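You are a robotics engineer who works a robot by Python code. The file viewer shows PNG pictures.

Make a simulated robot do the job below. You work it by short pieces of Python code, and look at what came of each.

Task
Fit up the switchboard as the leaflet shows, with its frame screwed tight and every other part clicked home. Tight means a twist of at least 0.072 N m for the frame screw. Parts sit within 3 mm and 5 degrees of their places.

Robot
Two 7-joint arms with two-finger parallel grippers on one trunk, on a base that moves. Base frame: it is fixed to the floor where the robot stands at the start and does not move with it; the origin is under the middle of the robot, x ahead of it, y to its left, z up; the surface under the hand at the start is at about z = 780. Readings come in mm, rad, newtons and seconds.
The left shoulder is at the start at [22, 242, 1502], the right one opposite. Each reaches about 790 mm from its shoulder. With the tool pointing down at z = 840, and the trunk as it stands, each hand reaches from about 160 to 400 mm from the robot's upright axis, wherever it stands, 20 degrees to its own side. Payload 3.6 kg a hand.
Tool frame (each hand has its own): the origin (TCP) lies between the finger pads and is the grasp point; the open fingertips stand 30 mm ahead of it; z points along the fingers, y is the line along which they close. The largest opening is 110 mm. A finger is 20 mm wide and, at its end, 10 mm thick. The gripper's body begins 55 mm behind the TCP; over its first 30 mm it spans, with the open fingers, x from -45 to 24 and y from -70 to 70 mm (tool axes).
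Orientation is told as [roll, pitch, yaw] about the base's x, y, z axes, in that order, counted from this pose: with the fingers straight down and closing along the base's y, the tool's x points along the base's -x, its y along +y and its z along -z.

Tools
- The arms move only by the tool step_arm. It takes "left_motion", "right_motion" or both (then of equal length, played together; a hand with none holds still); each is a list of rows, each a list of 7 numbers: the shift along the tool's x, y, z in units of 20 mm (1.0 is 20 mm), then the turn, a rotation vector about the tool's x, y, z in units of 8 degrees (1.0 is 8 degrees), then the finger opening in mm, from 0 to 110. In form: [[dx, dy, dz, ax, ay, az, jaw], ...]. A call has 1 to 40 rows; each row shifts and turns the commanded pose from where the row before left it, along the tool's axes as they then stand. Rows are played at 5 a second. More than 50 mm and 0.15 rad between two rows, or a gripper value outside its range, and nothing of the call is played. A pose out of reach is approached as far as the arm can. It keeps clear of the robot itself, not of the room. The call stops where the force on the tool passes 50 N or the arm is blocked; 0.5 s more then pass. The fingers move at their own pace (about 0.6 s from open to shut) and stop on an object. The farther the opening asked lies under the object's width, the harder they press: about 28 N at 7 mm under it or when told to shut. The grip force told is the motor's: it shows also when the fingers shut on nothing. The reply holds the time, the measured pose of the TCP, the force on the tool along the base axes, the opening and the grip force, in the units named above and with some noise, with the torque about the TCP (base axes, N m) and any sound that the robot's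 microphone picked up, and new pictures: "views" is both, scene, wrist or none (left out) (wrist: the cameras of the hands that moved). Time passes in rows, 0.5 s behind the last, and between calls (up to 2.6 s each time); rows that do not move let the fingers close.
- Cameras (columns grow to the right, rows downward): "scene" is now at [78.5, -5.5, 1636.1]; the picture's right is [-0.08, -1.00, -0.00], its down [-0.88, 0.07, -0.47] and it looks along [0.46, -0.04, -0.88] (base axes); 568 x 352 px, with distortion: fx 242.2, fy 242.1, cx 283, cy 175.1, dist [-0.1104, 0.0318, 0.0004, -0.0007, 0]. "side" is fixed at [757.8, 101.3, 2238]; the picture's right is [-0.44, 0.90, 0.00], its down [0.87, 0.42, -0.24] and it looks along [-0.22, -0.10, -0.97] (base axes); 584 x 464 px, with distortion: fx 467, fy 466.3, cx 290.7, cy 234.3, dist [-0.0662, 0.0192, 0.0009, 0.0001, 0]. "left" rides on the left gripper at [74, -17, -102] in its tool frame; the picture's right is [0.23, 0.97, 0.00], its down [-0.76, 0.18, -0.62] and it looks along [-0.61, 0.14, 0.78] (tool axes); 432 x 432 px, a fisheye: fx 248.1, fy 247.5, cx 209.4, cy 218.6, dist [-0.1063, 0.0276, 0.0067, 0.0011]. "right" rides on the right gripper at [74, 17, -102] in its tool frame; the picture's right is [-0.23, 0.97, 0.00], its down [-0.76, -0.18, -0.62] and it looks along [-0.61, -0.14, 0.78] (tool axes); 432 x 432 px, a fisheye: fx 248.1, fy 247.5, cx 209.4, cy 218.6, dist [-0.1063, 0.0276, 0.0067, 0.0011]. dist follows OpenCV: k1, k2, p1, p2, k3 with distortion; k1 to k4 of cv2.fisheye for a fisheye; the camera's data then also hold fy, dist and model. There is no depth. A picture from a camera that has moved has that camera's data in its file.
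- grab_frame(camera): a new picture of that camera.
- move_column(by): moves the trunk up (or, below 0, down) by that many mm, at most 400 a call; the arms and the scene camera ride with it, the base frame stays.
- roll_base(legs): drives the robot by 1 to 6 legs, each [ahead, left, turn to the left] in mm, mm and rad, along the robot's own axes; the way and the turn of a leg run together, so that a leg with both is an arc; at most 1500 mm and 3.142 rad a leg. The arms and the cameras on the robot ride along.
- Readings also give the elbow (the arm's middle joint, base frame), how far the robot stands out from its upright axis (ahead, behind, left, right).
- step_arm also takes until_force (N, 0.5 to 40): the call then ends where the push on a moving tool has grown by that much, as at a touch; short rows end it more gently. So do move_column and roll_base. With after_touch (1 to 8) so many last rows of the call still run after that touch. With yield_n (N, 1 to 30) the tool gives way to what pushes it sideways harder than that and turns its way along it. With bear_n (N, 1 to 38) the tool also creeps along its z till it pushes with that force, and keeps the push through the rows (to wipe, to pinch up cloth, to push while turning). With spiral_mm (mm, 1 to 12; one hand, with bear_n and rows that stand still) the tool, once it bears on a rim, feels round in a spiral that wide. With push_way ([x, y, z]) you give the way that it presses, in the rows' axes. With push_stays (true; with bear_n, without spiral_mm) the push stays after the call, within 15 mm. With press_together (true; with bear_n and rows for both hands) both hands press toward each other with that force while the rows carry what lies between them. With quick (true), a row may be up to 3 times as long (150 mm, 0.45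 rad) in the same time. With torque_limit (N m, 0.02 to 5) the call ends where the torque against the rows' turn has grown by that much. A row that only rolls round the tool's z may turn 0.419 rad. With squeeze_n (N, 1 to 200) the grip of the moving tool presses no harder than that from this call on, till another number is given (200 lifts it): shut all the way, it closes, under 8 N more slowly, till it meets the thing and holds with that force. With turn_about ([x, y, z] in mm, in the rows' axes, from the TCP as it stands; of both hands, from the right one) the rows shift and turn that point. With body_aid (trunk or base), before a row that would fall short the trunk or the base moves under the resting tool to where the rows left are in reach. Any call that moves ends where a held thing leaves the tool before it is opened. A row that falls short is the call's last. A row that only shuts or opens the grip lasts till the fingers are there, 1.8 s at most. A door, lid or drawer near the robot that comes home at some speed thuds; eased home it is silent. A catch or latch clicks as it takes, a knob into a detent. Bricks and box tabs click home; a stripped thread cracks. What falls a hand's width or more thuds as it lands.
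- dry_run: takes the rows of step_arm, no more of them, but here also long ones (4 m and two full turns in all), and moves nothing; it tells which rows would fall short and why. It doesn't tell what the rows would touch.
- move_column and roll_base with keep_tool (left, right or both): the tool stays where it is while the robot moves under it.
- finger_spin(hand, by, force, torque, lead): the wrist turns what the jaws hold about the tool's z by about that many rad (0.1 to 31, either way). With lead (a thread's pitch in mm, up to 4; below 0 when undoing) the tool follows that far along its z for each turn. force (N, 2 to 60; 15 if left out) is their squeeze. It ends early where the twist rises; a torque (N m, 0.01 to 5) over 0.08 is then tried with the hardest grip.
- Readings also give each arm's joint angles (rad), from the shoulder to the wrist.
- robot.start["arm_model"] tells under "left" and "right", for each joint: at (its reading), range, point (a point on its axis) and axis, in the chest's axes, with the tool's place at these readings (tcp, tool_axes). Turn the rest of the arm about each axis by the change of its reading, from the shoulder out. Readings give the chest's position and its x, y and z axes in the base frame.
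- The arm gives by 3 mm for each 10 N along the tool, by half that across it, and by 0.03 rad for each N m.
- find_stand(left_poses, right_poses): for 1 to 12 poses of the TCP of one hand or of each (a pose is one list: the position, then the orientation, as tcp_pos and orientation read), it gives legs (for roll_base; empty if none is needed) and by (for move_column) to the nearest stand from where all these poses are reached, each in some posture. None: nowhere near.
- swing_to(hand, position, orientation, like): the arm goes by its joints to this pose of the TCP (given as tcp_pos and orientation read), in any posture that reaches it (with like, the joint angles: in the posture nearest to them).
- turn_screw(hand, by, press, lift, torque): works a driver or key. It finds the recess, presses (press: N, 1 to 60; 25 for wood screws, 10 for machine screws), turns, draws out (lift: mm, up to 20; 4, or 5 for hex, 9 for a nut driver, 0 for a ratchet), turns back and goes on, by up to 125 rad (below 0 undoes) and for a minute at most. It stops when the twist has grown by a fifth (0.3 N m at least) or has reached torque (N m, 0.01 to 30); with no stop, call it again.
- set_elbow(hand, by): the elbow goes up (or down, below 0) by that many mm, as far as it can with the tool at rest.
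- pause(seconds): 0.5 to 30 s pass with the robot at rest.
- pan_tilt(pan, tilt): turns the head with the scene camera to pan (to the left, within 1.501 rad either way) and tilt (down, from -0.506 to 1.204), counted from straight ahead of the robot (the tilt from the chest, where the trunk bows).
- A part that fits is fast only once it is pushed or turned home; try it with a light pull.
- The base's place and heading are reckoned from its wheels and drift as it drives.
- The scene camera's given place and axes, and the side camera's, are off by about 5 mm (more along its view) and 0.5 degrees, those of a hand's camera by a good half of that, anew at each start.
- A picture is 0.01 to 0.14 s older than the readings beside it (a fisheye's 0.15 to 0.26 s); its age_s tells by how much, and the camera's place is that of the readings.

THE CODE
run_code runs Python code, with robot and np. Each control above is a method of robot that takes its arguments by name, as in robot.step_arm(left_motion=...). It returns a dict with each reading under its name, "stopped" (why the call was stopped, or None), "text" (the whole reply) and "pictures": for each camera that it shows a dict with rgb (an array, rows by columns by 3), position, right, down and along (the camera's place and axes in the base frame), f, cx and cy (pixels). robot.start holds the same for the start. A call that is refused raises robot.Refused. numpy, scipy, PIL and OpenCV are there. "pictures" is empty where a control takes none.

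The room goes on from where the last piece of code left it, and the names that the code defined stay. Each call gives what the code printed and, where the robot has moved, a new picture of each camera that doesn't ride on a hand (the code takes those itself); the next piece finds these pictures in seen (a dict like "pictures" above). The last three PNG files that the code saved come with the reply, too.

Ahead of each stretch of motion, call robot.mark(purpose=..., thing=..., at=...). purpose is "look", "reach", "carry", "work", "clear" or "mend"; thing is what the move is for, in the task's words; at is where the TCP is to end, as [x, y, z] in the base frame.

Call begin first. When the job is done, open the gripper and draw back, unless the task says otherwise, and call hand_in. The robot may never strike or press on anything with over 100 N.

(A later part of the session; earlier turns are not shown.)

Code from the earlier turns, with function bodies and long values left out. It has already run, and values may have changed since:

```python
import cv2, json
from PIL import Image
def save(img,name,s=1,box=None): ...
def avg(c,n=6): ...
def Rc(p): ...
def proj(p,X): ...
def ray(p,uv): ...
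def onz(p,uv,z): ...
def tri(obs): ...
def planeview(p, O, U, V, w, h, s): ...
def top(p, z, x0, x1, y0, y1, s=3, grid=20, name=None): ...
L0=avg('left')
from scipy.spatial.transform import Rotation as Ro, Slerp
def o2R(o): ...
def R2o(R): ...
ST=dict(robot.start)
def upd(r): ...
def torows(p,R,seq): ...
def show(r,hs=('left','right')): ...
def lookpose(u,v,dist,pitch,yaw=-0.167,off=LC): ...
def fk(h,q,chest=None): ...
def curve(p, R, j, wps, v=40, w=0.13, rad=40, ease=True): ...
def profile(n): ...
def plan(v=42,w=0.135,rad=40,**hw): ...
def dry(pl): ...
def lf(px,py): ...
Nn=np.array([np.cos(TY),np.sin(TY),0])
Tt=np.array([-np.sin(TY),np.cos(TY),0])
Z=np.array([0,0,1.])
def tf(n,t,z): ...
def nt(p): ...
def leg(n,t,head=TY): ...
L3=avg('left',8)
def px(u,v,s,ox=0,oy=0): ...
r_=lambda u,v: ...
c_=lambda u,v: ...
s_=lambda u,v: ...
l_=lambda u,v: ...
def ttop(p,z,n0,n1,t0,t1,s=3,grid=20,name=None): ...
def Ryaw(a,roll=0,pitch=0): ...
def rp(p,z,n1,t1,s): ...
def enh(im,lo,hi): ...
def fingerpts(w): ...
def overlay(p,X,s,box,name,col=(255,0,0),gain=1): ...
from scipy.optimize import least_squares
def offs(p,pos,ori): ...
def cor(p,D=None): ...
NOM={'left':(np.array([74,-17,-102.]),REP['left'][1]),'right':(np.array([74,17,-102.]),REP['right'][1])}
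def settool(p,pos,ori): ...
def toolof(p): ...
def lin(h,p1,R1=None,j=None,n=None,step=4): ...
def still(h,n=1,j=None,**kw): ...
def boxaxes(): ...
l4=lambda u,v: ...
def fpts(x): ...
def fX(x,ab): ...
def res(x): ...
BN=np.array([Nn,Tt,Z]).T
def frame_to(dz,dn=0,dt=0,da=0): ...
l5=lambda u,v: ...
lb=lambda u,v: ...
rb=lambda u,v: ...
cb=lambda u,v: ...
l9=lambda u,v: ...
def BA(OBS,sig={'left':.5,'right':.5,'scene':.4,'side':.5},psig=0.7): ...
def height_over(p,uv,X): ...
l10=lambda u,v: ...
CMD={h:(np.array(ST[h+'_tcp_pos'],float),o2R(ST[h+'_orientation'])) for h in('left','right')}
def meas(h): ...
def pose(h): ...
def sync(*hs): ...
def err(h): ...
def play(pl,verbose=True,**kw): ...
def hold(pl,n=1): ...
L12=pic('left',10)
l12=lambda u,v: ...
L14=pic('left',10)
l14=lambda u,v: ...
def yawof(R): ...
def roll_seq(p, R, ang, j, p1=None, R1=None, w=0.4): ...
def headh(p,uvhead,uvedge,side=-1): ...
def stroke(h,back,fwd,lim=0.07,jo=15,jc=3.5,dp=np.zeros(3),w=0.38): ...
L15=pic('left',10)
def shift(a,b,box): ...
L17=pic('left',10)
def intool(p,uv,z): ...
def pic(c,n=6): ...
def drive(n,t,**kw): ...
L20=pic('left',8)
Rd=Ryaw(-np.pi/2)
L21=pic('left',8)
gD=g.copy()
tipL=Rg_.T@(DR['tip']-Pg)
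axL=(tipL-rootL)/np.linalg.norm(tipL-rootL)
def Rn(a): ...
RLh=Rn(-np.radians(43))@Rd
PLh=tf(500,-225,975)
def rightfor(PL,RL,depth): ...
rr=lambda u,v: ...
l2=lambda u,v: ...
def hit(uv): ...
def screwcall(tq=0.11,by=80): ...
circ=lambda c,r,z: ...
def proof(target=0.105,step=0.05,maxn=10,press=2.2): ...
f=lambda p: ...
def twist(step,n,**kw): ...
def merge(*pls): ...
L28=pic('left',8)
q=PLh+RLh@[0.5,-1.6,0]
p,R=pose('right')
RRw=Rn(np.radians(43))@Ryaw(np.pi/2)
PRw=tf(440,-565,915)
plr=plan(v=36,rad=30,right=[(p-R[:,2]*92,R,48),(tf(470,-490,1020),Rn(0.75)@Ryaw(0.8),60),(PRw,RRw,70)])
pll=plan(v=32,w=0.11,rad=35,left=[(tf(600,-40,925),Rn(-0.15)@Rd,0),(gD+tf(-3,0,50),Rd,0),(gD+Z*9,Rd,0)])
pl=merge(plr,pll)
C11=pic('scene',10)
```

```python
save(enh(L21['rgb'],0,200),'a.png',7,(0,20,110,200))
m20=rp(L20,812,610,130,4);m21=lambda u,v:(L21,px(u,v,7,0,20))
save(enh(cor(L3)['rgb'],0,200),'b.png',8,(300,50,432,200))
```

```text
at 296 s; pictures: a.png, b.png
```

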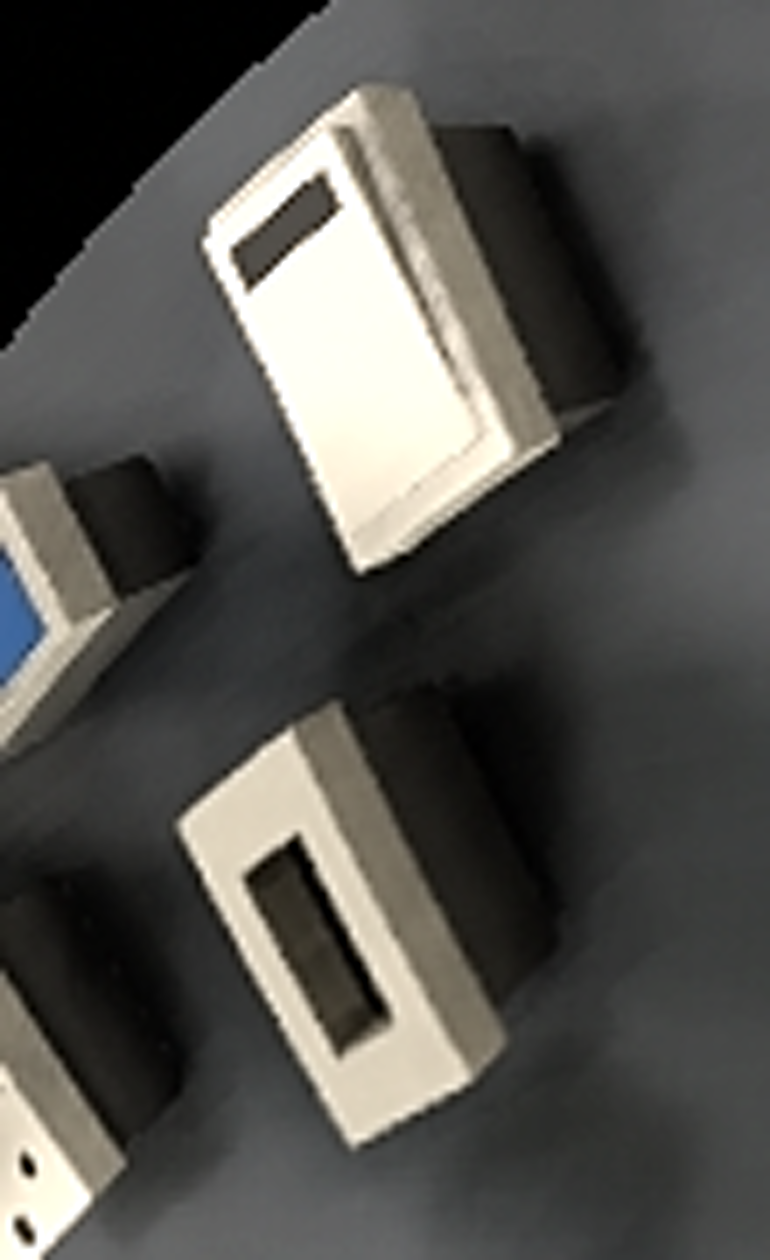

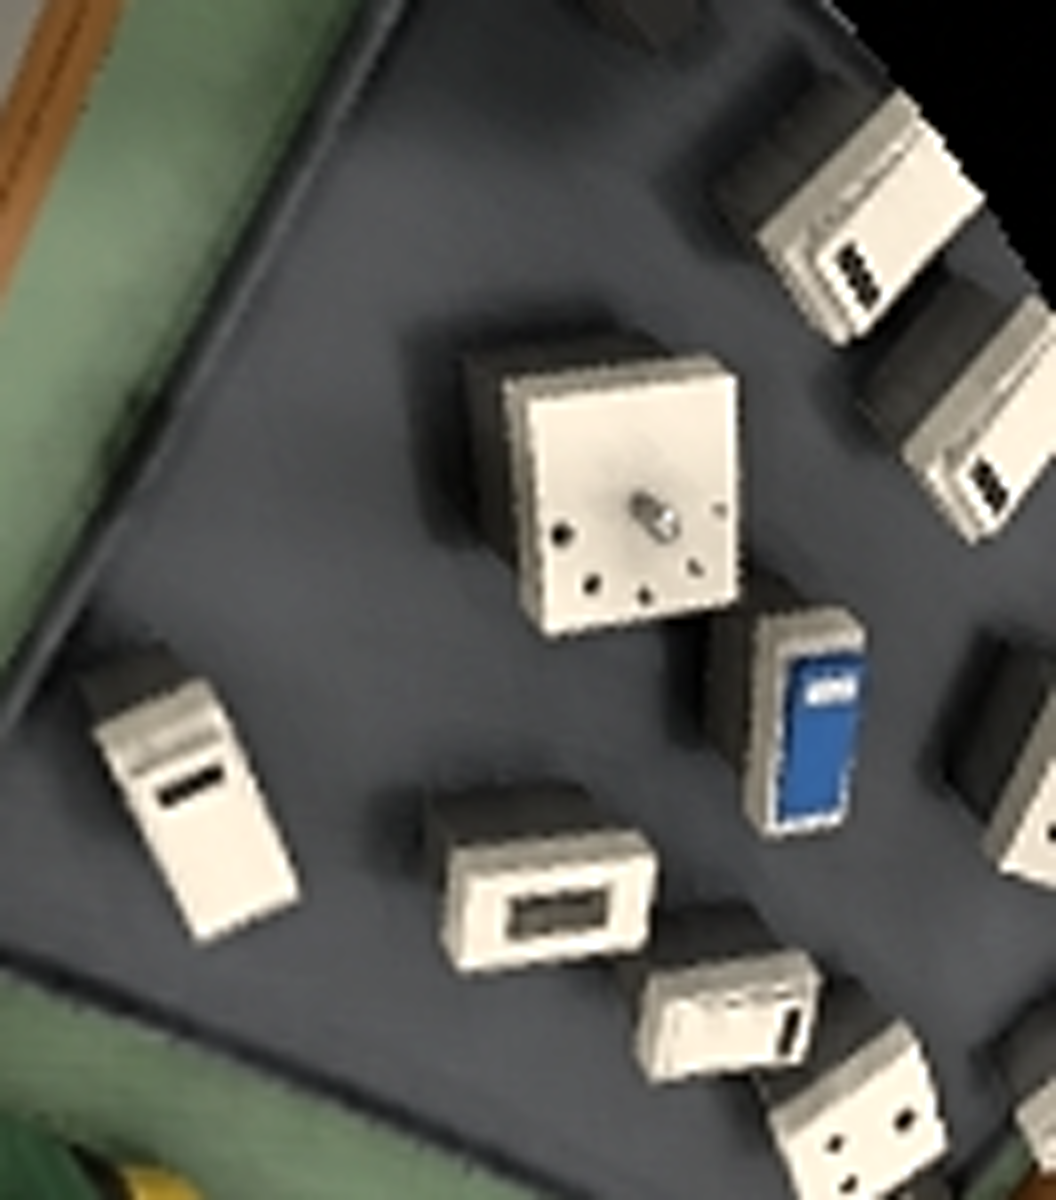

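```python
cs={}
for k,(a,b) in {'A':((431,381),(295,729)),'B':((591,289),(470,1082)),'C':((634,366),(356,1146)),'D':((479,459),(176,826))}.items():
    X,e=tri([m20(*a),m21(*b)]);cs[k]=X;print(k,nt(X),np.round(e,1))
print([np.linalg.norm(cs[a]-cs[b]).round(1) for a,b in['AB','BC','CD','DA']])
print('head bottom',height_over(L21,m21(340,702)[1],cs['A']),height_over(L21,m21(505,1045)[1],cs['B']))
cen=np.mean(list(cs.values()),0);ul=(cs['B']+cs['C']-cs['A']-cs['D']);ul/=np.linalg.norm(ul);uw=np.cross(Z,ul)
for z in(781.5,783,785):
    for uv in[(435,685),(555,940)]:
        X=onz(L21,m21(*uv)[1],z)[0]-cen;print(z,round(X@ul,1),round(X@uw,1))
for a,b in[((481,383),(299,833)),((567,330),(393,1022)),((588,368),(341,1058)),((503,419),(245,878))]:
    X=tri([m20(*a),m21(*b)])[0]-cen;print('slot',round(X@ul,1),round(X@uw,1),round(X[2],1))
for a,b in[((210,352),(326,170)),((191,363),(232,252)),((236,398),(343,205))]:pass
print('mark',nt(tri([m20(213,380),m21(286,232)])[0]))
```

```text
A [514.16  21.89 814.99] [0.1 0.1]
B [536.35 -17.   815.4 ] [0.7 0.7]
C [517.8  -27.98 814.23] [0.4 0.4]
D [494.85  10.25 814.87] [0.3 0.3]
[np.float64(44.8), np.float64(21.6), np.float64(44.6), np.float64(22.5)]
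head bottom 806.3966894917304 806.7867669891864
781.5 -18.7 5.6
781.5 18.4 5.0
783 -18.7 6.7
783 18.1 6.1
785 -18.6 8.1
785 17.7 7.6
slot -12.3 4.7 -0.6
slot 12.1 5.1 0.4
slot 12.3 -5.5 -0.5
slot -12.0 -5.7 -0.7
mark [513.82  73.86 819.43]
at 296 s; pictures: none, as the robot has not moved
```

```python
from scipy.ndimage import map_coordinates, gaussian_filter
def tcam(p):
    # the picture with its camera given in the tool frame
    raw=p.get('raw',p);h=raw['cam'];q=dict(raw);q['position']=NOM[h][0].copy();q['right'],q['down'],q['along']=NOM[h][1].T
    q=cor(q);q.pop('raw');q.pop('cor');f=raw['rgb'].astype(float)
    q['ch']={'L':gaussian_filter(f.mean(2),.5),'RB':gaussian_filter(f[...,0]-f[...,2],.5)};return q
def boxpts(x0,x1,y0,y1,z0,z1): return np.array([[x,y,z] for x in(x0,x1) for y in(y0,y1) for z in(z0,z1)],float)
def hullmask(m,q,X):
    X=np.array(X);E=[X[i]+(X[j]-X[i])*s for i in range(len(X)) for j in range(i) for s in(.33,.66)]
    uv=proj(q,np.r_[X,E]);cv2.fillConvexPoly(m,cv2.convexHull(np.round(uv*8).astype(np.int32)),1,8,3)
def basemask(q,w,extra=(),grow=3):
    m=np.zeros((432,432),np.uint8)
    poly=np.array([(0,300),(24,272),(47,229),(100,241),(200,259),(366,276),(432,330),(432,432),(0,432)])
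    if q['cam']=='right':poly[:,0]=419-poly[:,0];poly[0,0]=poly[-1,0]=432
    cv2.fillPoly(m,[poly],1)
    yy,xx=np.mgrid[:432,:432];m[np.hypot(xx-q['cx'],yy-q['cy'])>252]=1;m[:3]=1;m[:,:3]=1;m[:,-3:]=1
    for s in(1,-1):
        hullmask(m,q,boxpts(-10,10,s*w/2,s*(w/2+10.5),5,30));hullmask(m,q,np.r_[boxpts(-10,10,s*w/2,s*(w/2+15),8,9),boxpts(-11,11,s*w/2,s*(w/2+19),-55,-50)])
    for X in extra:hullmask(m,q,X)
    return cv2.dilate(m,np.ones((2*grow+1,2*grow+1),np.uint8))
def seg(A,B,out,ch,sign,step=2.5,trim=2.0):
    A=np.array(A,float);B=np.array(B,float);L=np.linalg.norm(B-A);n=max(2,int((L-2*trim)/step)+1)
    return [(A+(B-A)*s/L,(B-A)/L,np.array(out,float),ch,sign) for s in np.linspace(trim,L-trim,n)]
def efit(q,model,x0,sig,mask,radii=(5,3,2,1.5),gmin=2.5,prior=None):
    # model(x)->(points,tangents,outs,channels,signs) in the camera's reference frame
    x=np.array(x0,float);sig=np.array(sig,float);x0=np.array(x0 if prior is None else prior,float)
    for rad in radii:
        X,T,O,ch,sg=model(x);uv=proj(q,X);tt=proj(q,X+T*.2)-uv;nn=np.c_[-tt[:,1],tt[:,0]];nn/=np.linalg.norm(nn,axis=1)[:,None]
        nn*=np.sign(np.sum(nn*(proj(q,X+O*.2)-uv),1))[:,None]
        ok=(uv>4).all(1)&(uv<427).all(1);iu=np.clip(np.round(uv).astype(int),0,431);ok&=mask[iu[:,1],iu[:,0]]==0
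        s=np.arange(-rad-.5,rad+.51,.125);Pp=uv[:,None]+nn[:,None]*s[None,:,None];pr=np.zeros(Pp.shape[:2])
        tn=np.c_[nn[:,1],-nn[:,0]]
        for c in set(ch):
            k=np.array([a==c for a in ch])
            pr[k]=np.mean([map_coordinates(q['ch'][c],[Pp[k,:,1]+o*tn[k,1:2],Pp[k,:,0]+o*tn[k,0:1]],order=3,mode='nearest') for o in(-1.3,0,1.3)],0)
        g=(pr[:,8:]-pr[:,:-8])*np.array(sg)[:,None];sc=s[4:-4];i=g.argmax(1);gm=g.max(1)
        ok&=(gm>gmin)&(i>0)&(i<len(sc)-1);tg=uv+nn*sc[i][:,None];wt=np.clip(gm/(4*gmin),0,1)*ok
        f=lambda y:np.r_[(np.sum((proj(q,model(y)[0])-tg)*nn,1)*wt/.25)[ok],(y-x0)/sig]
        so=least_squares(f,x,loss='cauchy',x_scale=np.minimum(sig,1));x=so.x
    rs=np.sum((proj(q,model(x)[0])-tg)*nn,1)
    return x,dict(tg=tg,ok=ok,rs=rs,uv=proj(q,model(x)[0]),n=int(ok.sum()),mad=float(np.median(np.abs(rs[ok]))) if ok.any() else 9)
def drawfit(q,infos,box,s,name=None,hi=170):
    a=cv2.resize(enh(q['rgb'],0,hi)[box[1]:box[3],box[0]:box[2]],None,fx=s,fy=s,interpolation=cv2.INTER_CUBIC)
    for inf in infos:
        for (u,v),o,r_ in zip(inf['uv'],inf['ok'],inf['rs']):
            if o: cv2.circle(a,(int(round((u-box[0]+.5)*s-.5)),int(round((v-box[1]+.5)*s-.5))),1,(0,255,0) if abs(r_)<.5 else(255,0,0),-1)
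    if name:Image.fromarray(a).save(name)
    return a
# frame axes: X far (bn), Y left (bt), Z up; origin in the middle of its top face
DIM=np.array([22.3,3.0,14.6,53.3,2.5,110,74.7])
SL={**{f'T{i+1}':(1,3.5-i,1) for i in range(8)},'B1':(-1,3,2),'B2':(-1,1.5,1),'B3':(-1,0,2),'B4':(-1,-1.5,1),'B5':(-1,-3,2)}
def slotc(k,D=None):
    D=DIM if D is None else D;r,c,w=SL[k];return np.array([r*(D[2]+D[3])/2,c*D[0],0])
PLACED={}
def framesegs(D,cam,skip=()):
    P,rib,v0,v1,th,HL,HW=D;o=[]
    for k,(r,c,w) in SL.items():
        if k in skip:continue
        cx,cy,_=slotc(k,D);hx=(v1-v0)/2;hy=(w*P-rib)/2;nx=1 if w==1 else 2
        for sx in(1,-1):
            z=-th if (cam[0]-(cx+sx*hx))*sx<0 else 0
            o+=[([cx+sx*hx,cy+hy*s,z],[0,1,0],[-sx,0,0],'RB',1) for s in np.linspace(-.7,.7,4*nx+1)]
        for sy in(1,-1):
            z=-th if (cam[1]-(cy+sy*hy))*sy<0 else 0
            o+=[([cx+hx*s,cy+sy*hy,z],[1,0,0],[0,-sy,0],'RB',1) for s in np.linspace(-.8,.8,9)]
    for sx in(1,-1):
        z=-th if cam[0]*sx>HW else 0
        o+=[([sx*HW,HL*s,z],[0,1,0],[sx,0,0],'L',1) for s in np.linspace(-.96,.96,40)]
    for sy in(1,-1):
        z=-th if cam[1]*sy>HL else 0
        o+=[([HW*s,sy*HL,z],[1,0,0],[0,sy,0],'L',1) for s in np.linspace(-.95,.95,28)]
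    return o
def pack(o,Pos,M):
    return np.array([a[0] for a in o],float)@M.T+Pos,np.array([a[1] for a in o],float)@M.T,np.array([a[2] for a in o],float)@M.T,[a[3] for a in o],[a[4] for a in o]
FRW=[tf(436.5,-348.3,840.3),BN@Ro.from_euler('z',-0.02).as_matrix()]
def fitframe(p,w,tool=None,extra=(),free=False,tilt=6):
    q=tcam(p);P_,R_=tool or toolof(p);Pos=R_.T@(FRW[0]-P_);M=R_.T@FRW[1];cam=M.T@(q['position']-Pos)
    ex=list(extra)+[(boxpts(-22.5,22.5,-11.2*SL[k][2],11.2*SL[k][2],0,9)+slotc(k))@M.T+Pos for k in PLACED]
    mask=basemask(q,w,ex);o0=framesegs(DIM,cam,PLACED)
    def pm(x):return Pos+M@x[:3],M@Ro.from_rotvec(x[3:6]/1000).as_matrix()
    A=pack(o0,0,np.eye(3))
    def model(x):
        a,b=pm(x)
        if free:return pack(framesegs(x[6:],cam,PLACED),a,b)
        return A[0]@b.T+a,A[1]@b.T,A[2]@b.T,A[3],A[4]
    x0=np.zeros(6);sig=[3,3,1.5,tilt,tilt,15]
    if free:x0=np.r_[x0,DIM];sig=sig+[.3,.5,.5,.5,.5,.02,.5]
    x,inf=efit(q,model,x0,sig,mask);return pm(x),x,inf,q
ims=[]
for nm,p,w in[('L12',L12,8),('L17',L17,8),('L28',L28,22),('L15',L15,8),('L14',L14,16)]:
    pm_,x,inf,q=fitframe(p,w,free=True);print(nm,x[:6],x[6:],inf['n'],round(inf['mad'],2))
    if nm in('L12','L28'):ims.append(drawfit(q,[inf],(0,0,432,290),2.6,nm+'.png'))
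```

```text
L12 [-0.47 -0.27  1.11  0.93  0.32 -5.91] [ 22.32   3.03  14.32  52.95   2.8  110.    74.26] 413 0.12
L17 [-1.98  1.38  2.67  4.02 -5.88 -6.  ] [ 22.29   2.99  14.25  52.78   2.96 110.    73.75] 251 0.11
L28 [ 0.74  4.4   2.83  4.99 -0.71 -8.24] [ 22.37   3.18  14.39  52.78   3.25 110.    73.73] 487 0.12
L15 [-0.08  0.55  2.56 -1.38 -0.44 -3.87] [ 22.36   2.99  14.46  53.57   2.94 110.    74.46] 280 0.12
L14 [ 0.94 -0.95  2.28 -5.33  2.62 -1.85] [ 22.33   3.06  14.35  52.74   2.84 110.    73.89] 243 0.12
at 296 s; pictures: L12.png, L28.png
```

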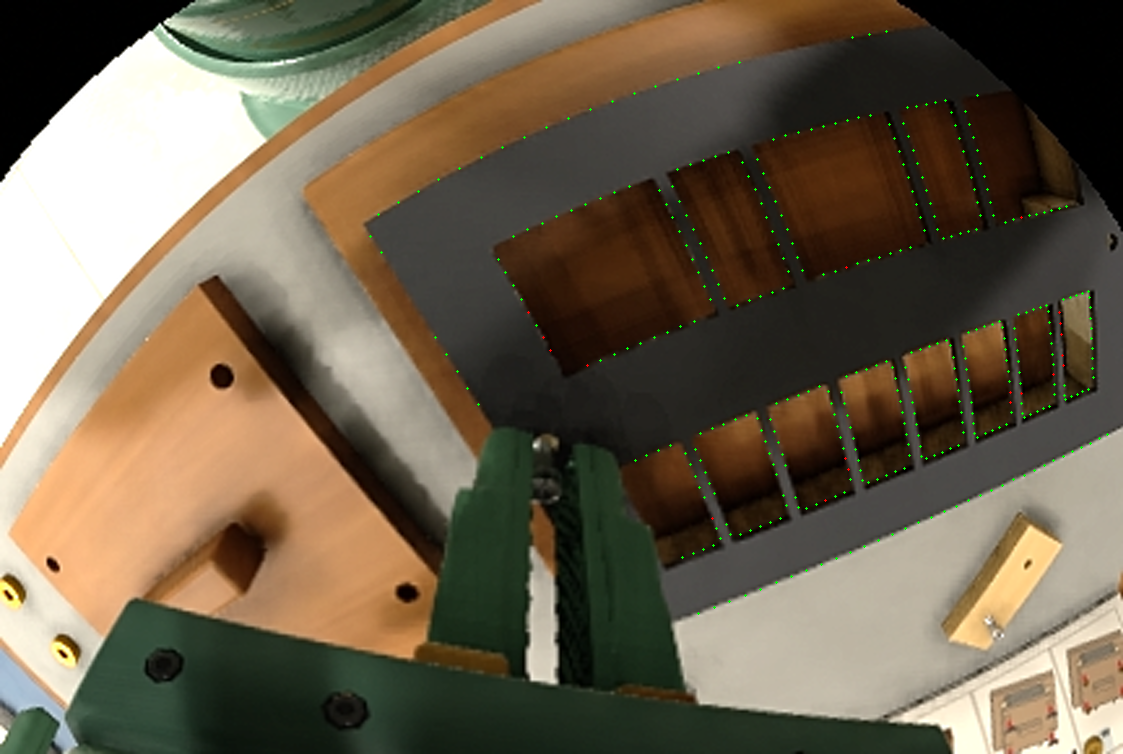

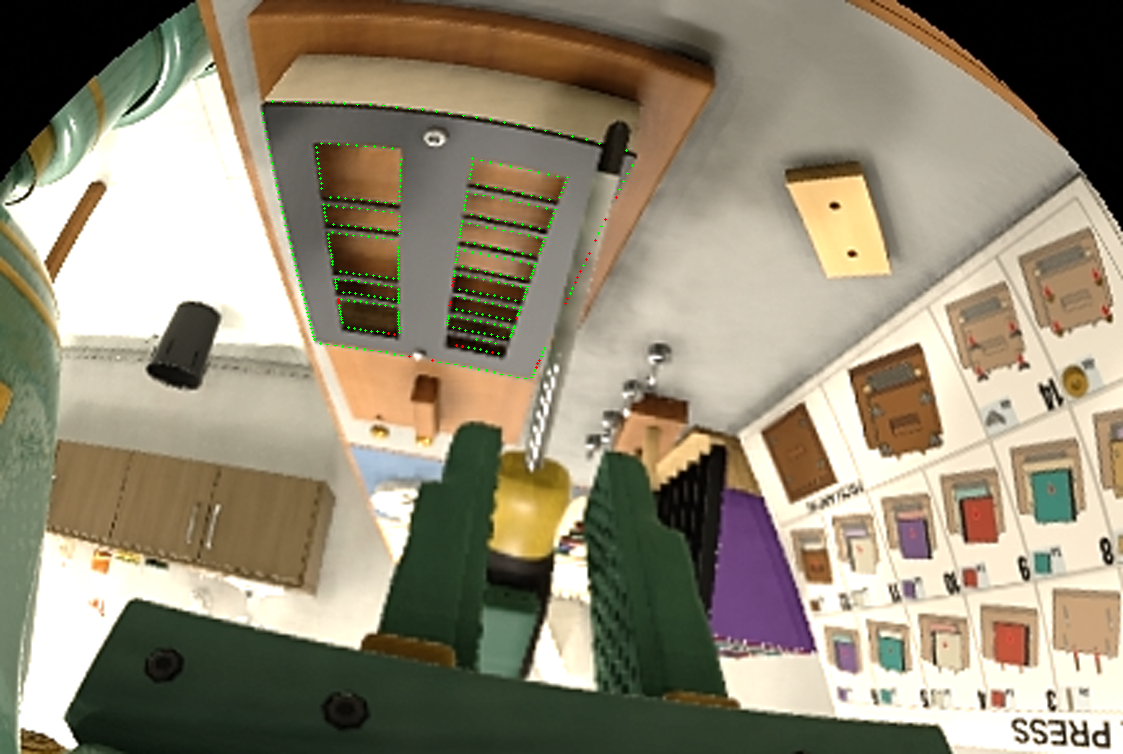

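```python
DIM=np.array([22.55,3.05,14.5,53.4,3.0,111.1,74.7]);FRW[1]=BN@Ro.from_euler('z',-0.024).as_matrix()
# module axes: X toward its top (mark) end, Y left, Z up; origin in the middle of the head's top face
MD=dict(L=44.9,W=22.1,W2=44.7,H=8.3)
def modsegs(L,W,H,cam,kind,held=False):
    o=[]
    for ax,(h,g) in enumerate([(L/2,W/2),(W/2,L/2)]):
        for s in(1,-1):
            e=np.eye(3)[ax];t=np.eye(3)[1-ax];vis=cam[ax]*s>h
            if held and ax==0:continue
            ang=(cam[ax]*s-h)/cam[2]
            for u in np.linspace(-g+2,g-2,int(g*.8)):
                if vis:
                    o.append((e*s*h+t*u-Z*H,t,e*s,'L',-1))
                    if ang>.3:o.append((e*s*h+t*u,t,e*s,'L',-1))
                else:
                    if kind in('sw','blue'):
                        hr=0.8+4.2*((u if ax==1 else s*h)/L+.5)
                        if -ang*hr>(1.2 if ax==1 else 2.0):continue
                    o.append((e*s*h+t*u,t,e*s,'L',-1))
    return o
def fitmod(p,w,Pos,M,kind,sig=(4,4,1.2,5,5,60),held=False,radii=(5,3,2,1.5),free=False,extra=()):
    # Pos, M: first guess in the tool frame
    q=tcam(p);cam=M.T@(q['position']-Pos);W=MD['W2'] if kind in('sock','reg') else MD['W']
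    mask=basemask(q,w,extra,grow=2);A=pack(modsegs(MD['L'],W,MD['H'],cam,kind,held),0,np.eye(3))
    def pm(x):return Pos+M@x[:3],M@Ro.from_rotvec(x[3:6]/1000).as_matrix()
    def model(x):
        a,b=pm(x);X=A[0]*([x[6],x[7],x[8]] if free else 1)
        return X@b.T+a,A[1]@b.T,A[2]@b.T,A[3],A[4]
    x0=np.zeros(6);sig=list(sig)
    if free:x0=np.r_[x0,1,1,1];sig+=[.05,.05,.2]
    x,inf=efit(q,model,x0,sig,mask,radii,gmin=5);return pm(x),x,inf,q
def Mz(phi):return BN@Ro.from_euler('z',phi).as_matrix()
ZM=815.0
MOD={'IND':['ind',552,189,90],'FUSE':['fuse',515.8,-3.3,120.3],'Sa':['sw',521,62,121],'Sb':['sw',528,-83,-127],'Sc':['sw',487,202,-18],'Sd':['sw',416,194,-68],'Se':['sw',367,172,-95],
'Sf':['sw',377,29,-13],'Sg':['sw',364,-19,-20],'BLUE':['blue',455,30,-146],'K1':['sock',529,129,155],'K2':['sock',425,120,-168],'REG':['reg',436,-38,38]}
for k in MOD:MOD[k]=dict(kind=MOD[k][0],p=tf(MOD[k][1],MOD[k][2],ZM),phi=np.radians(MOD[k][3]))
def seemod(p,w,k,tool=None,**kw):
    P_,R_=tool or toolof(p);m=MOD[k]
    (a,b),x,inf,q=fitmod(p,w,R_.T@(m['p']-P_),R_.T@Mz(m['phi']),m['kind'],**kw)
    d=R_@b[:,0];return P_+R_@a,np.arctan2(d@Tt,d@Nn),x,inf,q
for nm,p,w,ks in[('L20',L20,18,['FUSE','Sa','BLUE','REG','Sg']),('L21',L21,18,['FUSE','Sa']),('L0',cor(L0),110,['IND','Sc','Sd','Se','Sf','K1','K2','BLUE','REG','Sg','FUSE','Sb'])]:
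    I=[]
    for k in ks:
        if nm=='L0':MOD[k]['p']=MOD[k]['p']+tf(4,-6,0)
        a,ph,x,inf,q=seemod(p,w,k,free=nm!='L0',sig=(4,4,.5,3,3,60));I.append(inf);print(nm,k,nt(a),np.degrees(ph).round(1),x[6:]*[MD['L'],MD['W2'] if MOD[k]['kind'] in('sock','reg') else MD['W'],MD['H']] if nm!='L0' else '',inf['n'],round(inf['mad'],2))
        if nm=='L0':MOD[k]['p']=MOD[k]['p']-tf(4,-6,0);MOD[k]['L0']=(a,ph)
    drawfit(q,I,(0,0,432,250),2.8,nm+'.png',hi=230)
```

```text
L20 FUSE [516.19  -3.22 815.  ] 120.6 [45.19 22.    8.28] 50 0.01
L20 Sa [520.53  62.93 815.  ] 122.1 [44.75 22.05  8.26] 34 0.12
L20 BLUE [454.61  29.51 815.  ] -144.6 [45.17 22.19  8.33] 37 0.12
L20 REG [436.33 -38.53 815.  ] 36.5 [45.11 44.46  8.32] 67 0.02
L20 Sg [363.1  -19.64 815.01] -18.4 [44.82 22.04  8.3 ] 52 0.02
L21 FUSE [515.38  -2.63 814.99] 120.6 [44.8  21.77  8.91] 67 0.0
L21 Sa [519.86  63.08 815.  ] 122.1 [44.69 21.7   8.72] 45 0.01
L0 IND [557.17 186.7  815.14] 92.2  67 0.12
L0 Sc [492.87 200.17 814.87] -18.1  42 0.09
L0 Sd [419.76 192.09 817.01] -69.7  45 0.06
L0 Se [372.4  166.41 814.67] -97.5  50 0.13
L0 Sf [382.37  22.54 814.96] -12.5  31 0.13
L0 K1 [537.26 123.18 812.78] 153.2  85 0.07
L0 K2 [432.72 113.27 811.73] -166.7  76 0.23
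L0 BLUE [458.86  20.45 814.98] -145.5  54 0.09
L0 REG [440.   -47.32 814.91] 36.0  85 0.01
L0 Sg [367.   -27.68 814.94] -19.3  42 0.02
L0 FUSE [519.62 -12.91 815.1 ] 120.5  61 0.13
L0 Sb [532.47 -93.66 814.85] -129.8  51 0.09
at 296 s; pictures: L20.png, L21.png, L0.png
```

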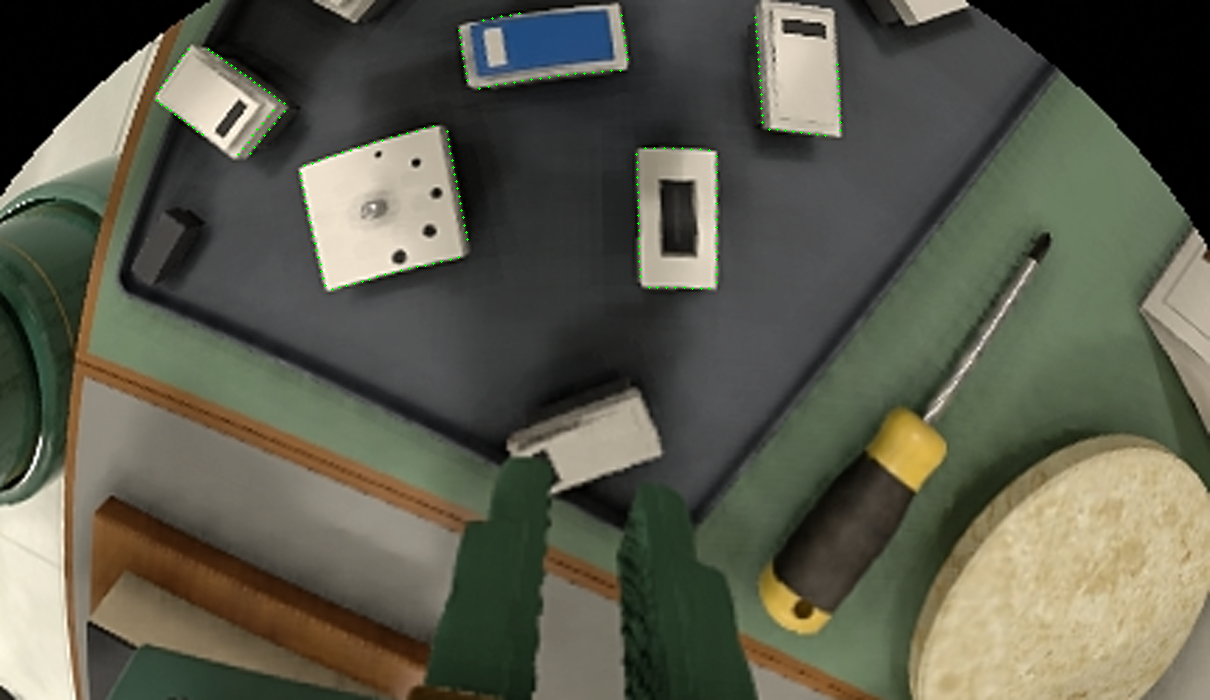

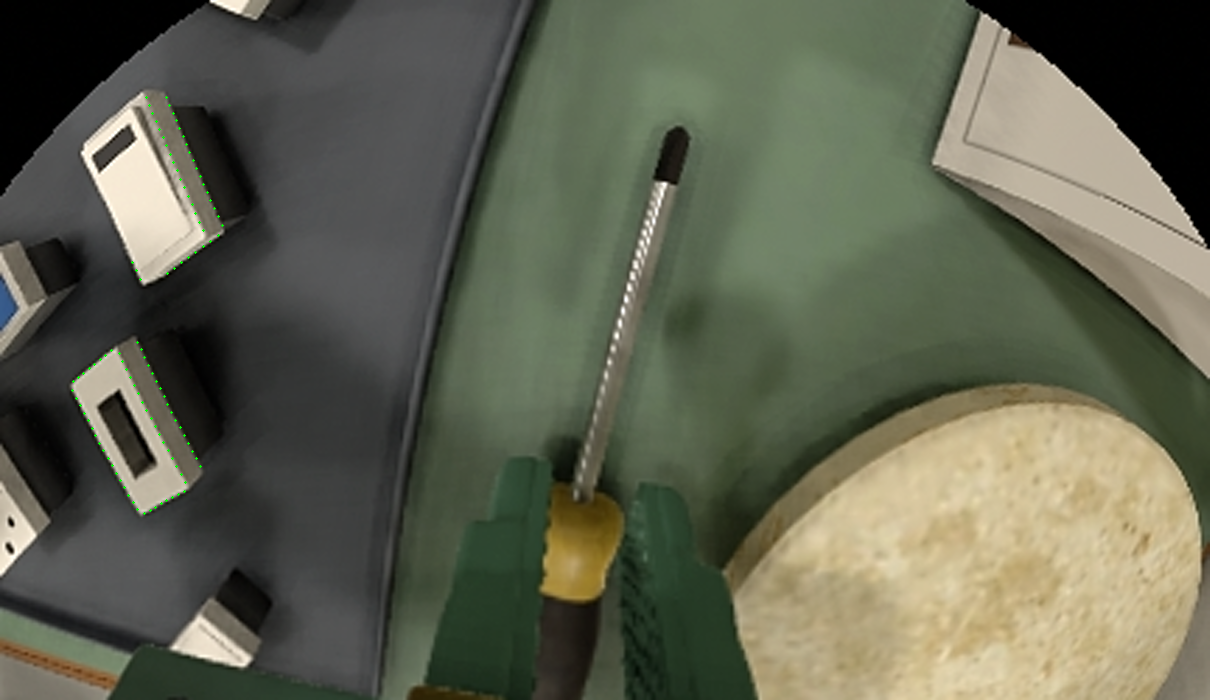

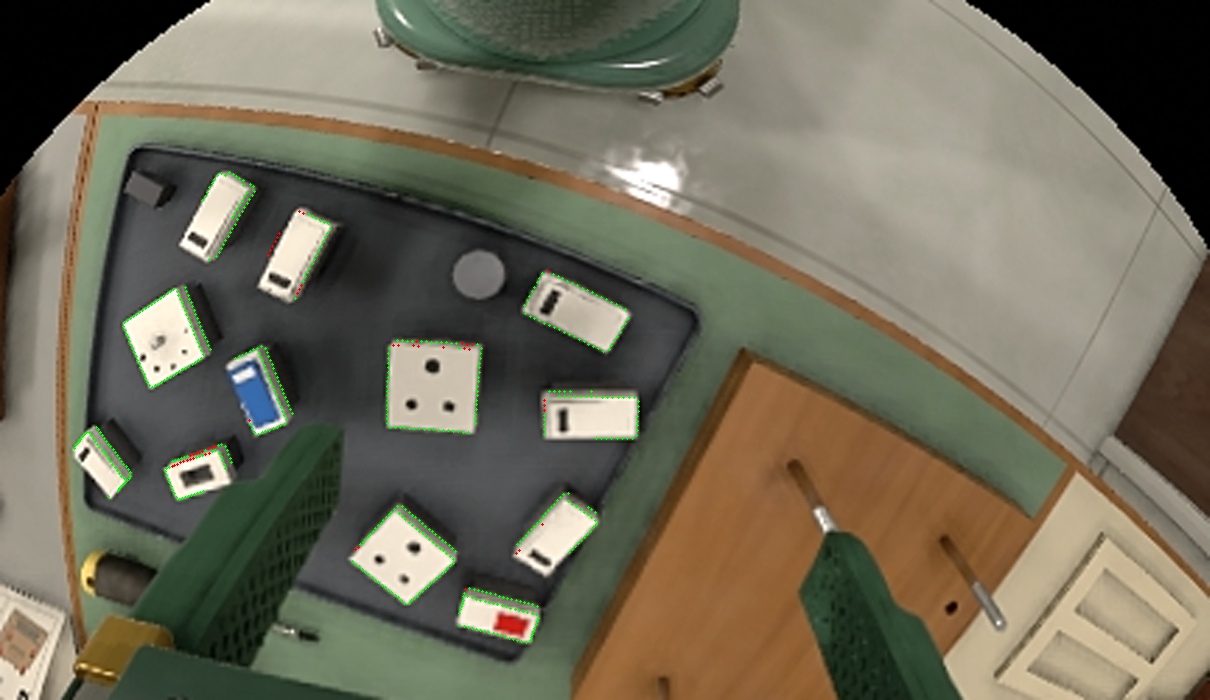

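```python
DIM=np.array([22.5,3.0,14.5,53.3,3.0,110.9,74.6]);MD.update(L=45.0,W=22.0,W2=44.5,H=8.4)
def efit(q,model,x0,sig,mask,radii=(5,3,2,1.5),gmin=2.5,prior=None):
    x=np.array(x0,float);sig=np.array(sig,float);x0=np.array(x0 if prior is None else prior,float)
    for rad in radii:
        X,T,O,ch,sg=model(x);uv=proj(q,X);tt=proj(q,X+T*.2)-uv;nn=np.c_[-tt[:,1],tt[:,0]];nn/=np.linalg.norm(nn,axis=1)[:,None]
        nn*=np.sign(np.sum(nn*(proj(q,X+O*.2)-uv),1))[:,None]
        ok=(uv>4).all(1)&(uv<427).all(1);iu=np.clip(np.round(uv).astype(int),0,431);ok&=mask[iu[:,1],iu[:,0]]==0
        s=np.arange(-rad-.5,rad+.51,.125);Pp=uv[:,None]+nn[:,None]*s[None,:,None];pr=np.zeros(Pp.shape[:2]);tn=np.c_[nn[:,1],-nn[:,0]]
        for c in set(ch):
            k=np.array([a==c for a in ch])
            pr[k]=np.mean([map_coordinates(q['ch'][c],[Pp[k,:,1]+o*tn[k,1:2],Pp[k,:,0]+o*tn[k,0:1]],order=3,mode='nearest') for o in(-1.3,0,1.3)],0)
        g=(pr[:,8:]-pr[:,:-8])*np.array(sg)[:,None];sc=s[4:-4];i=g.argmax(1);gm=g.max(1)
        ok&=(gm>gmin)&(i>0)&(i<len(sc)-1);tg=uv+nn*sc[i][:,None];wt=np.clip(gm/(4*gmin),0,1)*ok;c_=max(.3,rad/5)
        def f(y):
            r_=(np.sum((proj(q,model(y)[0])-tg)*nn,1)/c_)[ok];return np.r_[np.sign(r_)*np.sqrt(np.log1p(r_*r_))*wt[ok]*.6,(y-x0)/sig]
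        x=least_squares(f,x,x_scale=np.minimum(sig,1)).x
    rs=np.sum((proj(q,model(x)[0])-tg)*nn,1)
    return x,dict(tg=tg,ok=ok,rs=rs,uv=proj(q,model(x)[0]),n=int(ok.sum()),mad=float(np.median(np.abs(rs[ok]))) if ok.any() else 9)
for k,m in MOD.items():
    if 'L0' in m:
        a,ph=m['L0'];m['p']=a+tf(-4.2,8.8,0);m['p'][2]=ZM;m['phi']=ph
for k,(n_,t_,ph) in {'FUSE':(515.9,-3,120.6),'Sa':(520.3,63,122.1),'BLUE':(454.6,29.5,-144.6),'REG':(436.3,-38.5,36.5),'Sg':(363.1,-19.6,-18.4),'K1':(532,131.5,153.2),'K2':(427.5,122.5,-166.7)}.items():
    MOD[k]['p']=tf(n_,t_,ZM);MOD[k]['phi']=np.radians(ph)
def rect(c,phi,a0,a1,b):
    u=np.array([np.cos(phi),np.sin(phi)]);v=np.array([-u[1],u[0]]);return np.array([c+u*x+v*y for x,y in[(a0,-b),(a1,-b),(a1,b),(a0,b)]],np.float32)
def pdist(A,B):
    S=np.concatenate([A[i]+(A[(i+1)%4]-A[i])*np.linspace(0,1,20)[:,None] for i in range(4)])
    return min(-cv2.pointPolygonTest(B,(float(x),float(y)),True) for x,y in S)
def room(k,w=55,turn=0):
    m=MOD[k];c=nt(m['p'])[:2];out=[]
    for s in(1,-1):
        F_=rect(c,m['phi']+turn,s*w/2,s*(w/2+10.5),10)
        out.append(min((round(pdist(F_,rect(nt(o['p'])[:2],o['phi'],-22.5,22.5,22.3 if o['kind'] in('sock','reg') else 11)),1),j) for j,o in MOD.items() if j!=k and not o.get('gone')))
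    return out
for k in MOD:print(k,nt(MOD[k]['p']),np.degrees(MOD[k]['phi']).round(),room(k),room(k,turn=np.pi/2) if k[0]=='K' else '')
p,R=pose('left');k='FUSE';MOD[k]['phi']-=np.pi
Rk=Ryaw(MOD[k]['phi']-np.pi/2);hv=MOD[k]['p']+Z*50
robot.mark(purpose='reach',thing='fuse holder',at=(MOD[k]['p']+Z*23.3).tolist())
pl=plan(v=36,w=0.14,rad=25,left=[(p+Z*62,R,24),(hv+Z*12,Rk,55),(hv,Rk,55)]);pl['left']=[(p,R,18)]+pl['left'];hold(pl,1);print(dry(pl))
r=play(pl)
Lp=pic('left',6);a,ph,x,inf,q=seemod(Lp,55,k,tool=CMD['left']);print(nt(a),np.degrees(ph),x,inf['n'],inf['mad'])
drawfit(q,[inf],(100,60,330,260),5,'a.png',hi=230);
```

```text
IND [552.97 195.5  815.  ] 92.0 [(30.2, 'Sc'), (6.2, 'K1')] 
FUSE [515.9  -3.  815. ] 121.0 [(12.4, 'BLUE'), (21.1, 'Sb')] 
Sa [520.3  63.  815. ] 122.0 [(15.9, 'K1'), (17.2, 'FUSE')] 
Sb [528.27 -84.86 815.  ] -130.0 [(66.5, 'REG'), (32.1, 'FUSE')] 
Sc [488.67 208.97 815.  ] -18.0 [(13.6, 'IND'), (24.4, 'Sd')] 
Sd [415.56 200.89 815.  ] -70.0 [(17.8, 'K2'), (30.8, 'Se')] 
Se [368.2  175.21 815.  ] -97.0 [(26.7, 'K2'), (15.8, 'Sd')] 
Sf [378.17  31.34 815.  ] -12.0 [(13.8, 'BLUE'), (29.8, 'Sg')] 
Sg [363.1 -19.6 815. ] -18.0 [(6.2, 'REG'), (30.2, 'Sf')] 
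BLUE [454.6  29.5 815. ] -145.0 [(12.1, 'REG'), (23.9, 'Sa')] 
K1 [532.  131.5 815. ] 153.0 [(34.2, 'Sc'), (41.0, 'Sa')] [(7.4, 'Sa'), (3.6, 'IND')]
K2 [427.5 122.5 815. ] -167.0 [(30.5, 'Se'), (35.1, 'K1')] [(41.8, 'BLUE'), (17.4, 'Sd')]
REG [436.3 -38.5 815. ] 36.0 [(23.1, 'BLUE'), (24.7, 'Sg')] 
every row is in reach
t 299.3 stopped: None
  left [509.2, -75.4, 863.9] [-0.005, -0.001, -2.742] F [0.1, 1.5, 0.9] T [-0.03, -0.01, 0.02] w 54.5 g 0.0
  | left joints allow a turn about the tool's z of: [1.571, -4.363]
    left ntz [514.73  -5.15 863.9 ] err [-1.17 -2.15 -1.1 ] [3.79 3.41 2.52] F [-0.11  1.5   0.9 ]
[516.57  -1.14 813.75] -59.416196788069676 [-1.25  1.52 -1.25  1.97  0.18 -0.28] 70 0.11835396412249846
at 299 s; pictures: scene, side, a.png
```

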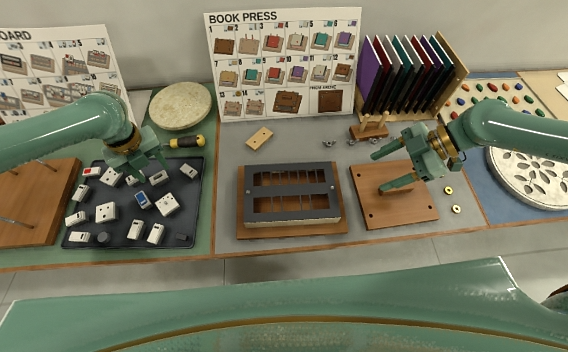

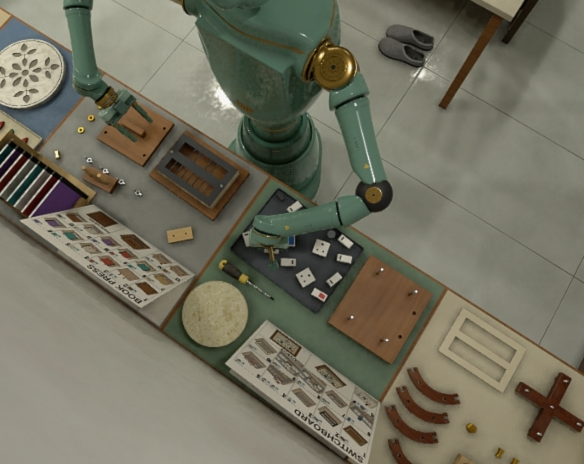

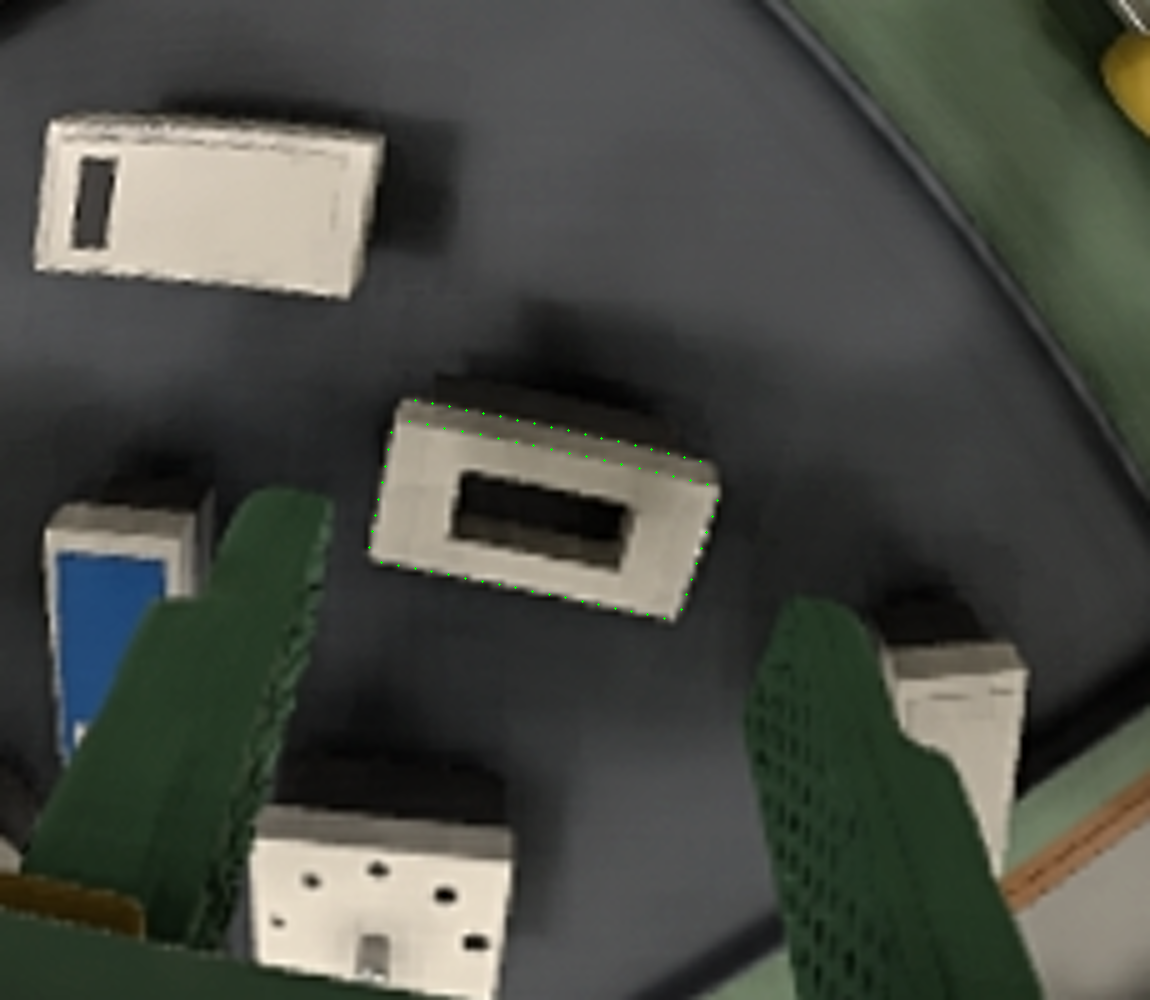

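```python
GZ=23.2
def grab(k,a,ph,yaw=None,w=55):
    R=Ryaw(ph-np.pi/2 if yaw is None else yaw);g=a+Z*GZ;p,R0_=pose('left')
    pl=plan(v=11,rad=6,left=[(g+Z*14,R,w),(g,R,w-2)]);pl['left']+=[(g,R,30)]*2
    r=play(pl,verbose=False);print('grip',ST['left_grip_width'],ST['left_grip_force'],'F',nt(ST['left_ft_force']),'err',*err('left'),r['stopped']);MOD[k]['gone']=True
    return r
def slotw(k):return FRW[0]+FRW[1]@slotc(k)
def fyaw():d=FRW[1][:,0];return np.arctan2(d@Tt,d@Nn)
HZ=68.5  # TCP above the plate at the hover
def carry(slot,yaw=-np.pi/2,via=None):
    p,R=pose('left');Rs_=Ryaw(fyaw()+yaw);hv=slotw(slot)+Z*HZ
    y0=yaw0[0];dy=fyaw()+yaw-y0
    up=np.array([p[0],p[1],885.]);mid=hv+tf(0,90,10) if via is None else via
    mid=up+(hv-up)*min(.6,max(.3,(nt(up)[1]+170)/(nt(up)[1]-nt(hv)[1])));mid[2]=hv[2]+10
    fr=np.linalg.norm((mid-up)[:2])/np.linalg.norm((hv-up)[:2])
    pl=plan(v=42,w=0.145,rad=22,left=[(up,R,30),(mid,Ryaw(y0+dy*min(1,fr*1.05)),30),(hv+Z*5,Rs_,30),(hv,Rs_,30)]);hold(pl,2)
    d=dry(pl)
    if d!='every row is in reach':print(d);return None
    r=play(pl,verbose=False);print('carried',len(pl['left']),'rows; w',ST['left_grip_width'],'err',*err('left'),r['stopped']);yaw0[0]=fyaw()+yaw;return r
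def heldM(yawrel):
    # module axes in the tool frame; yawrel = tool yaw minus the module's top direction
    return Ryaw(yawrel).T@Mz(0)
def look(k,slot,yawrel=-np.pi/2,name='a.png',n=8):
    p=pic('left',n);w=ST['left_grip_width'];kind=MOD[k]['kind'];W=MD['W2'] if kind in('sock','reg') else MD['W'];M0=heldM(yawrel)
    (a,b),x,i1,q=fitmod(p,w,np.array([0,0,GZ]),M0,kind,sig=(.4,2,.6,15,3,3),held=True,radii=(4,2.5,1.5,1.2))
    ex=[boxpts(-22.5,22.5,-W/2,W/2,-8.4,5)@b.T+a,boxpts(-19.3,19.3,-W/2+1.4,W/2-1.4,-30,0)@b.T+a]
    (fa_,fb_),xf,i2,q=fitframe(p,w,tool=CMD['left'],extra=ex)
    S=fa_+fb_@slotc(slot);B=a+b@[0,0,-BH];d=fb_.T@(S-B);rot=Ro.from_matrix(fb_.T@b).as_rotvec()*1000
    print('in hand',a,x[3:6],i1['n'],round(i1['mad'],2),'| frame',xf,i2['n'],round(i2['mad'],2));print('slot minus foot (n,t,z)',d,'module tilt/yaw vs frame (mrad)',rot)
    im=drawfit(q,[i1,i2],(60,40,370,270),3.8,None,hi=200)
    for X,col in[(boxpts(-19.4,19.4,-(W-2.5)/2,(W-2.5)/2,0,0)@fb_.T+S,(0,255,255)),(boxpts(-19,19,-(W-3.2)/2,(W-3.2)/2,0,0)@b.T+B,(255,255,0))]:
        for u,v in proj(q,X):cv2.circle(im,(int((u-60+.5)*3.8),int((v-40+.5)*3.8)),2,col,-1)
    if name:Image.fromarray(im).save(name)
    return dict(p=p,a=a,b=b,fa=fa_,fb=fb_,d=d,rot=rot,S=S,B=B,xf=xf,i1=i1,i2=i2,cmd=CMD['left'])
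BH=29.5
robot.mark(purpose='reach',thing='fuse holder',at=(a+Z*GZ).tolist())
r=grab('FUSE',a,ph);yaw0=[ph-np.pi/2]
assert 42<ST['left_grip_width']<47
robot.mark(purpose='carry',thing='fuse holder',at=(slotw('T2')+Z*31.6).tolist())
r=carry('T2')
LK=look('FUSE','T2')
Rw=pic('right',8);save(Rw['rgb'],'b.png',5,(110,100,330,270))
```

```text
grip 43.7 28.8 F [-0.64 -0.49  0.3 ] err [-0.58 -2.22 -0.15] [5.85 5.81 5.8 ] None
carried 13 rows; w 43.7 err [-0.8  -1.66 -0.4 ] [-1.85  6.05 -2.21] None
in hand [-0.8   0.   22.77] [ 9.49 -0.13 -0.14] 47 0.2 | frame [ 1.54  3.01  1.65  1.96 -5.04 -4.51] 256 0.13
slot minus foot (n,t,z) [  1.7    3.35 -14.31] module tilt/yaw vs frame (mrad) [7.53 4.93 4.34]
at 304 s; pictures: scene, side, a.png, b.png
```

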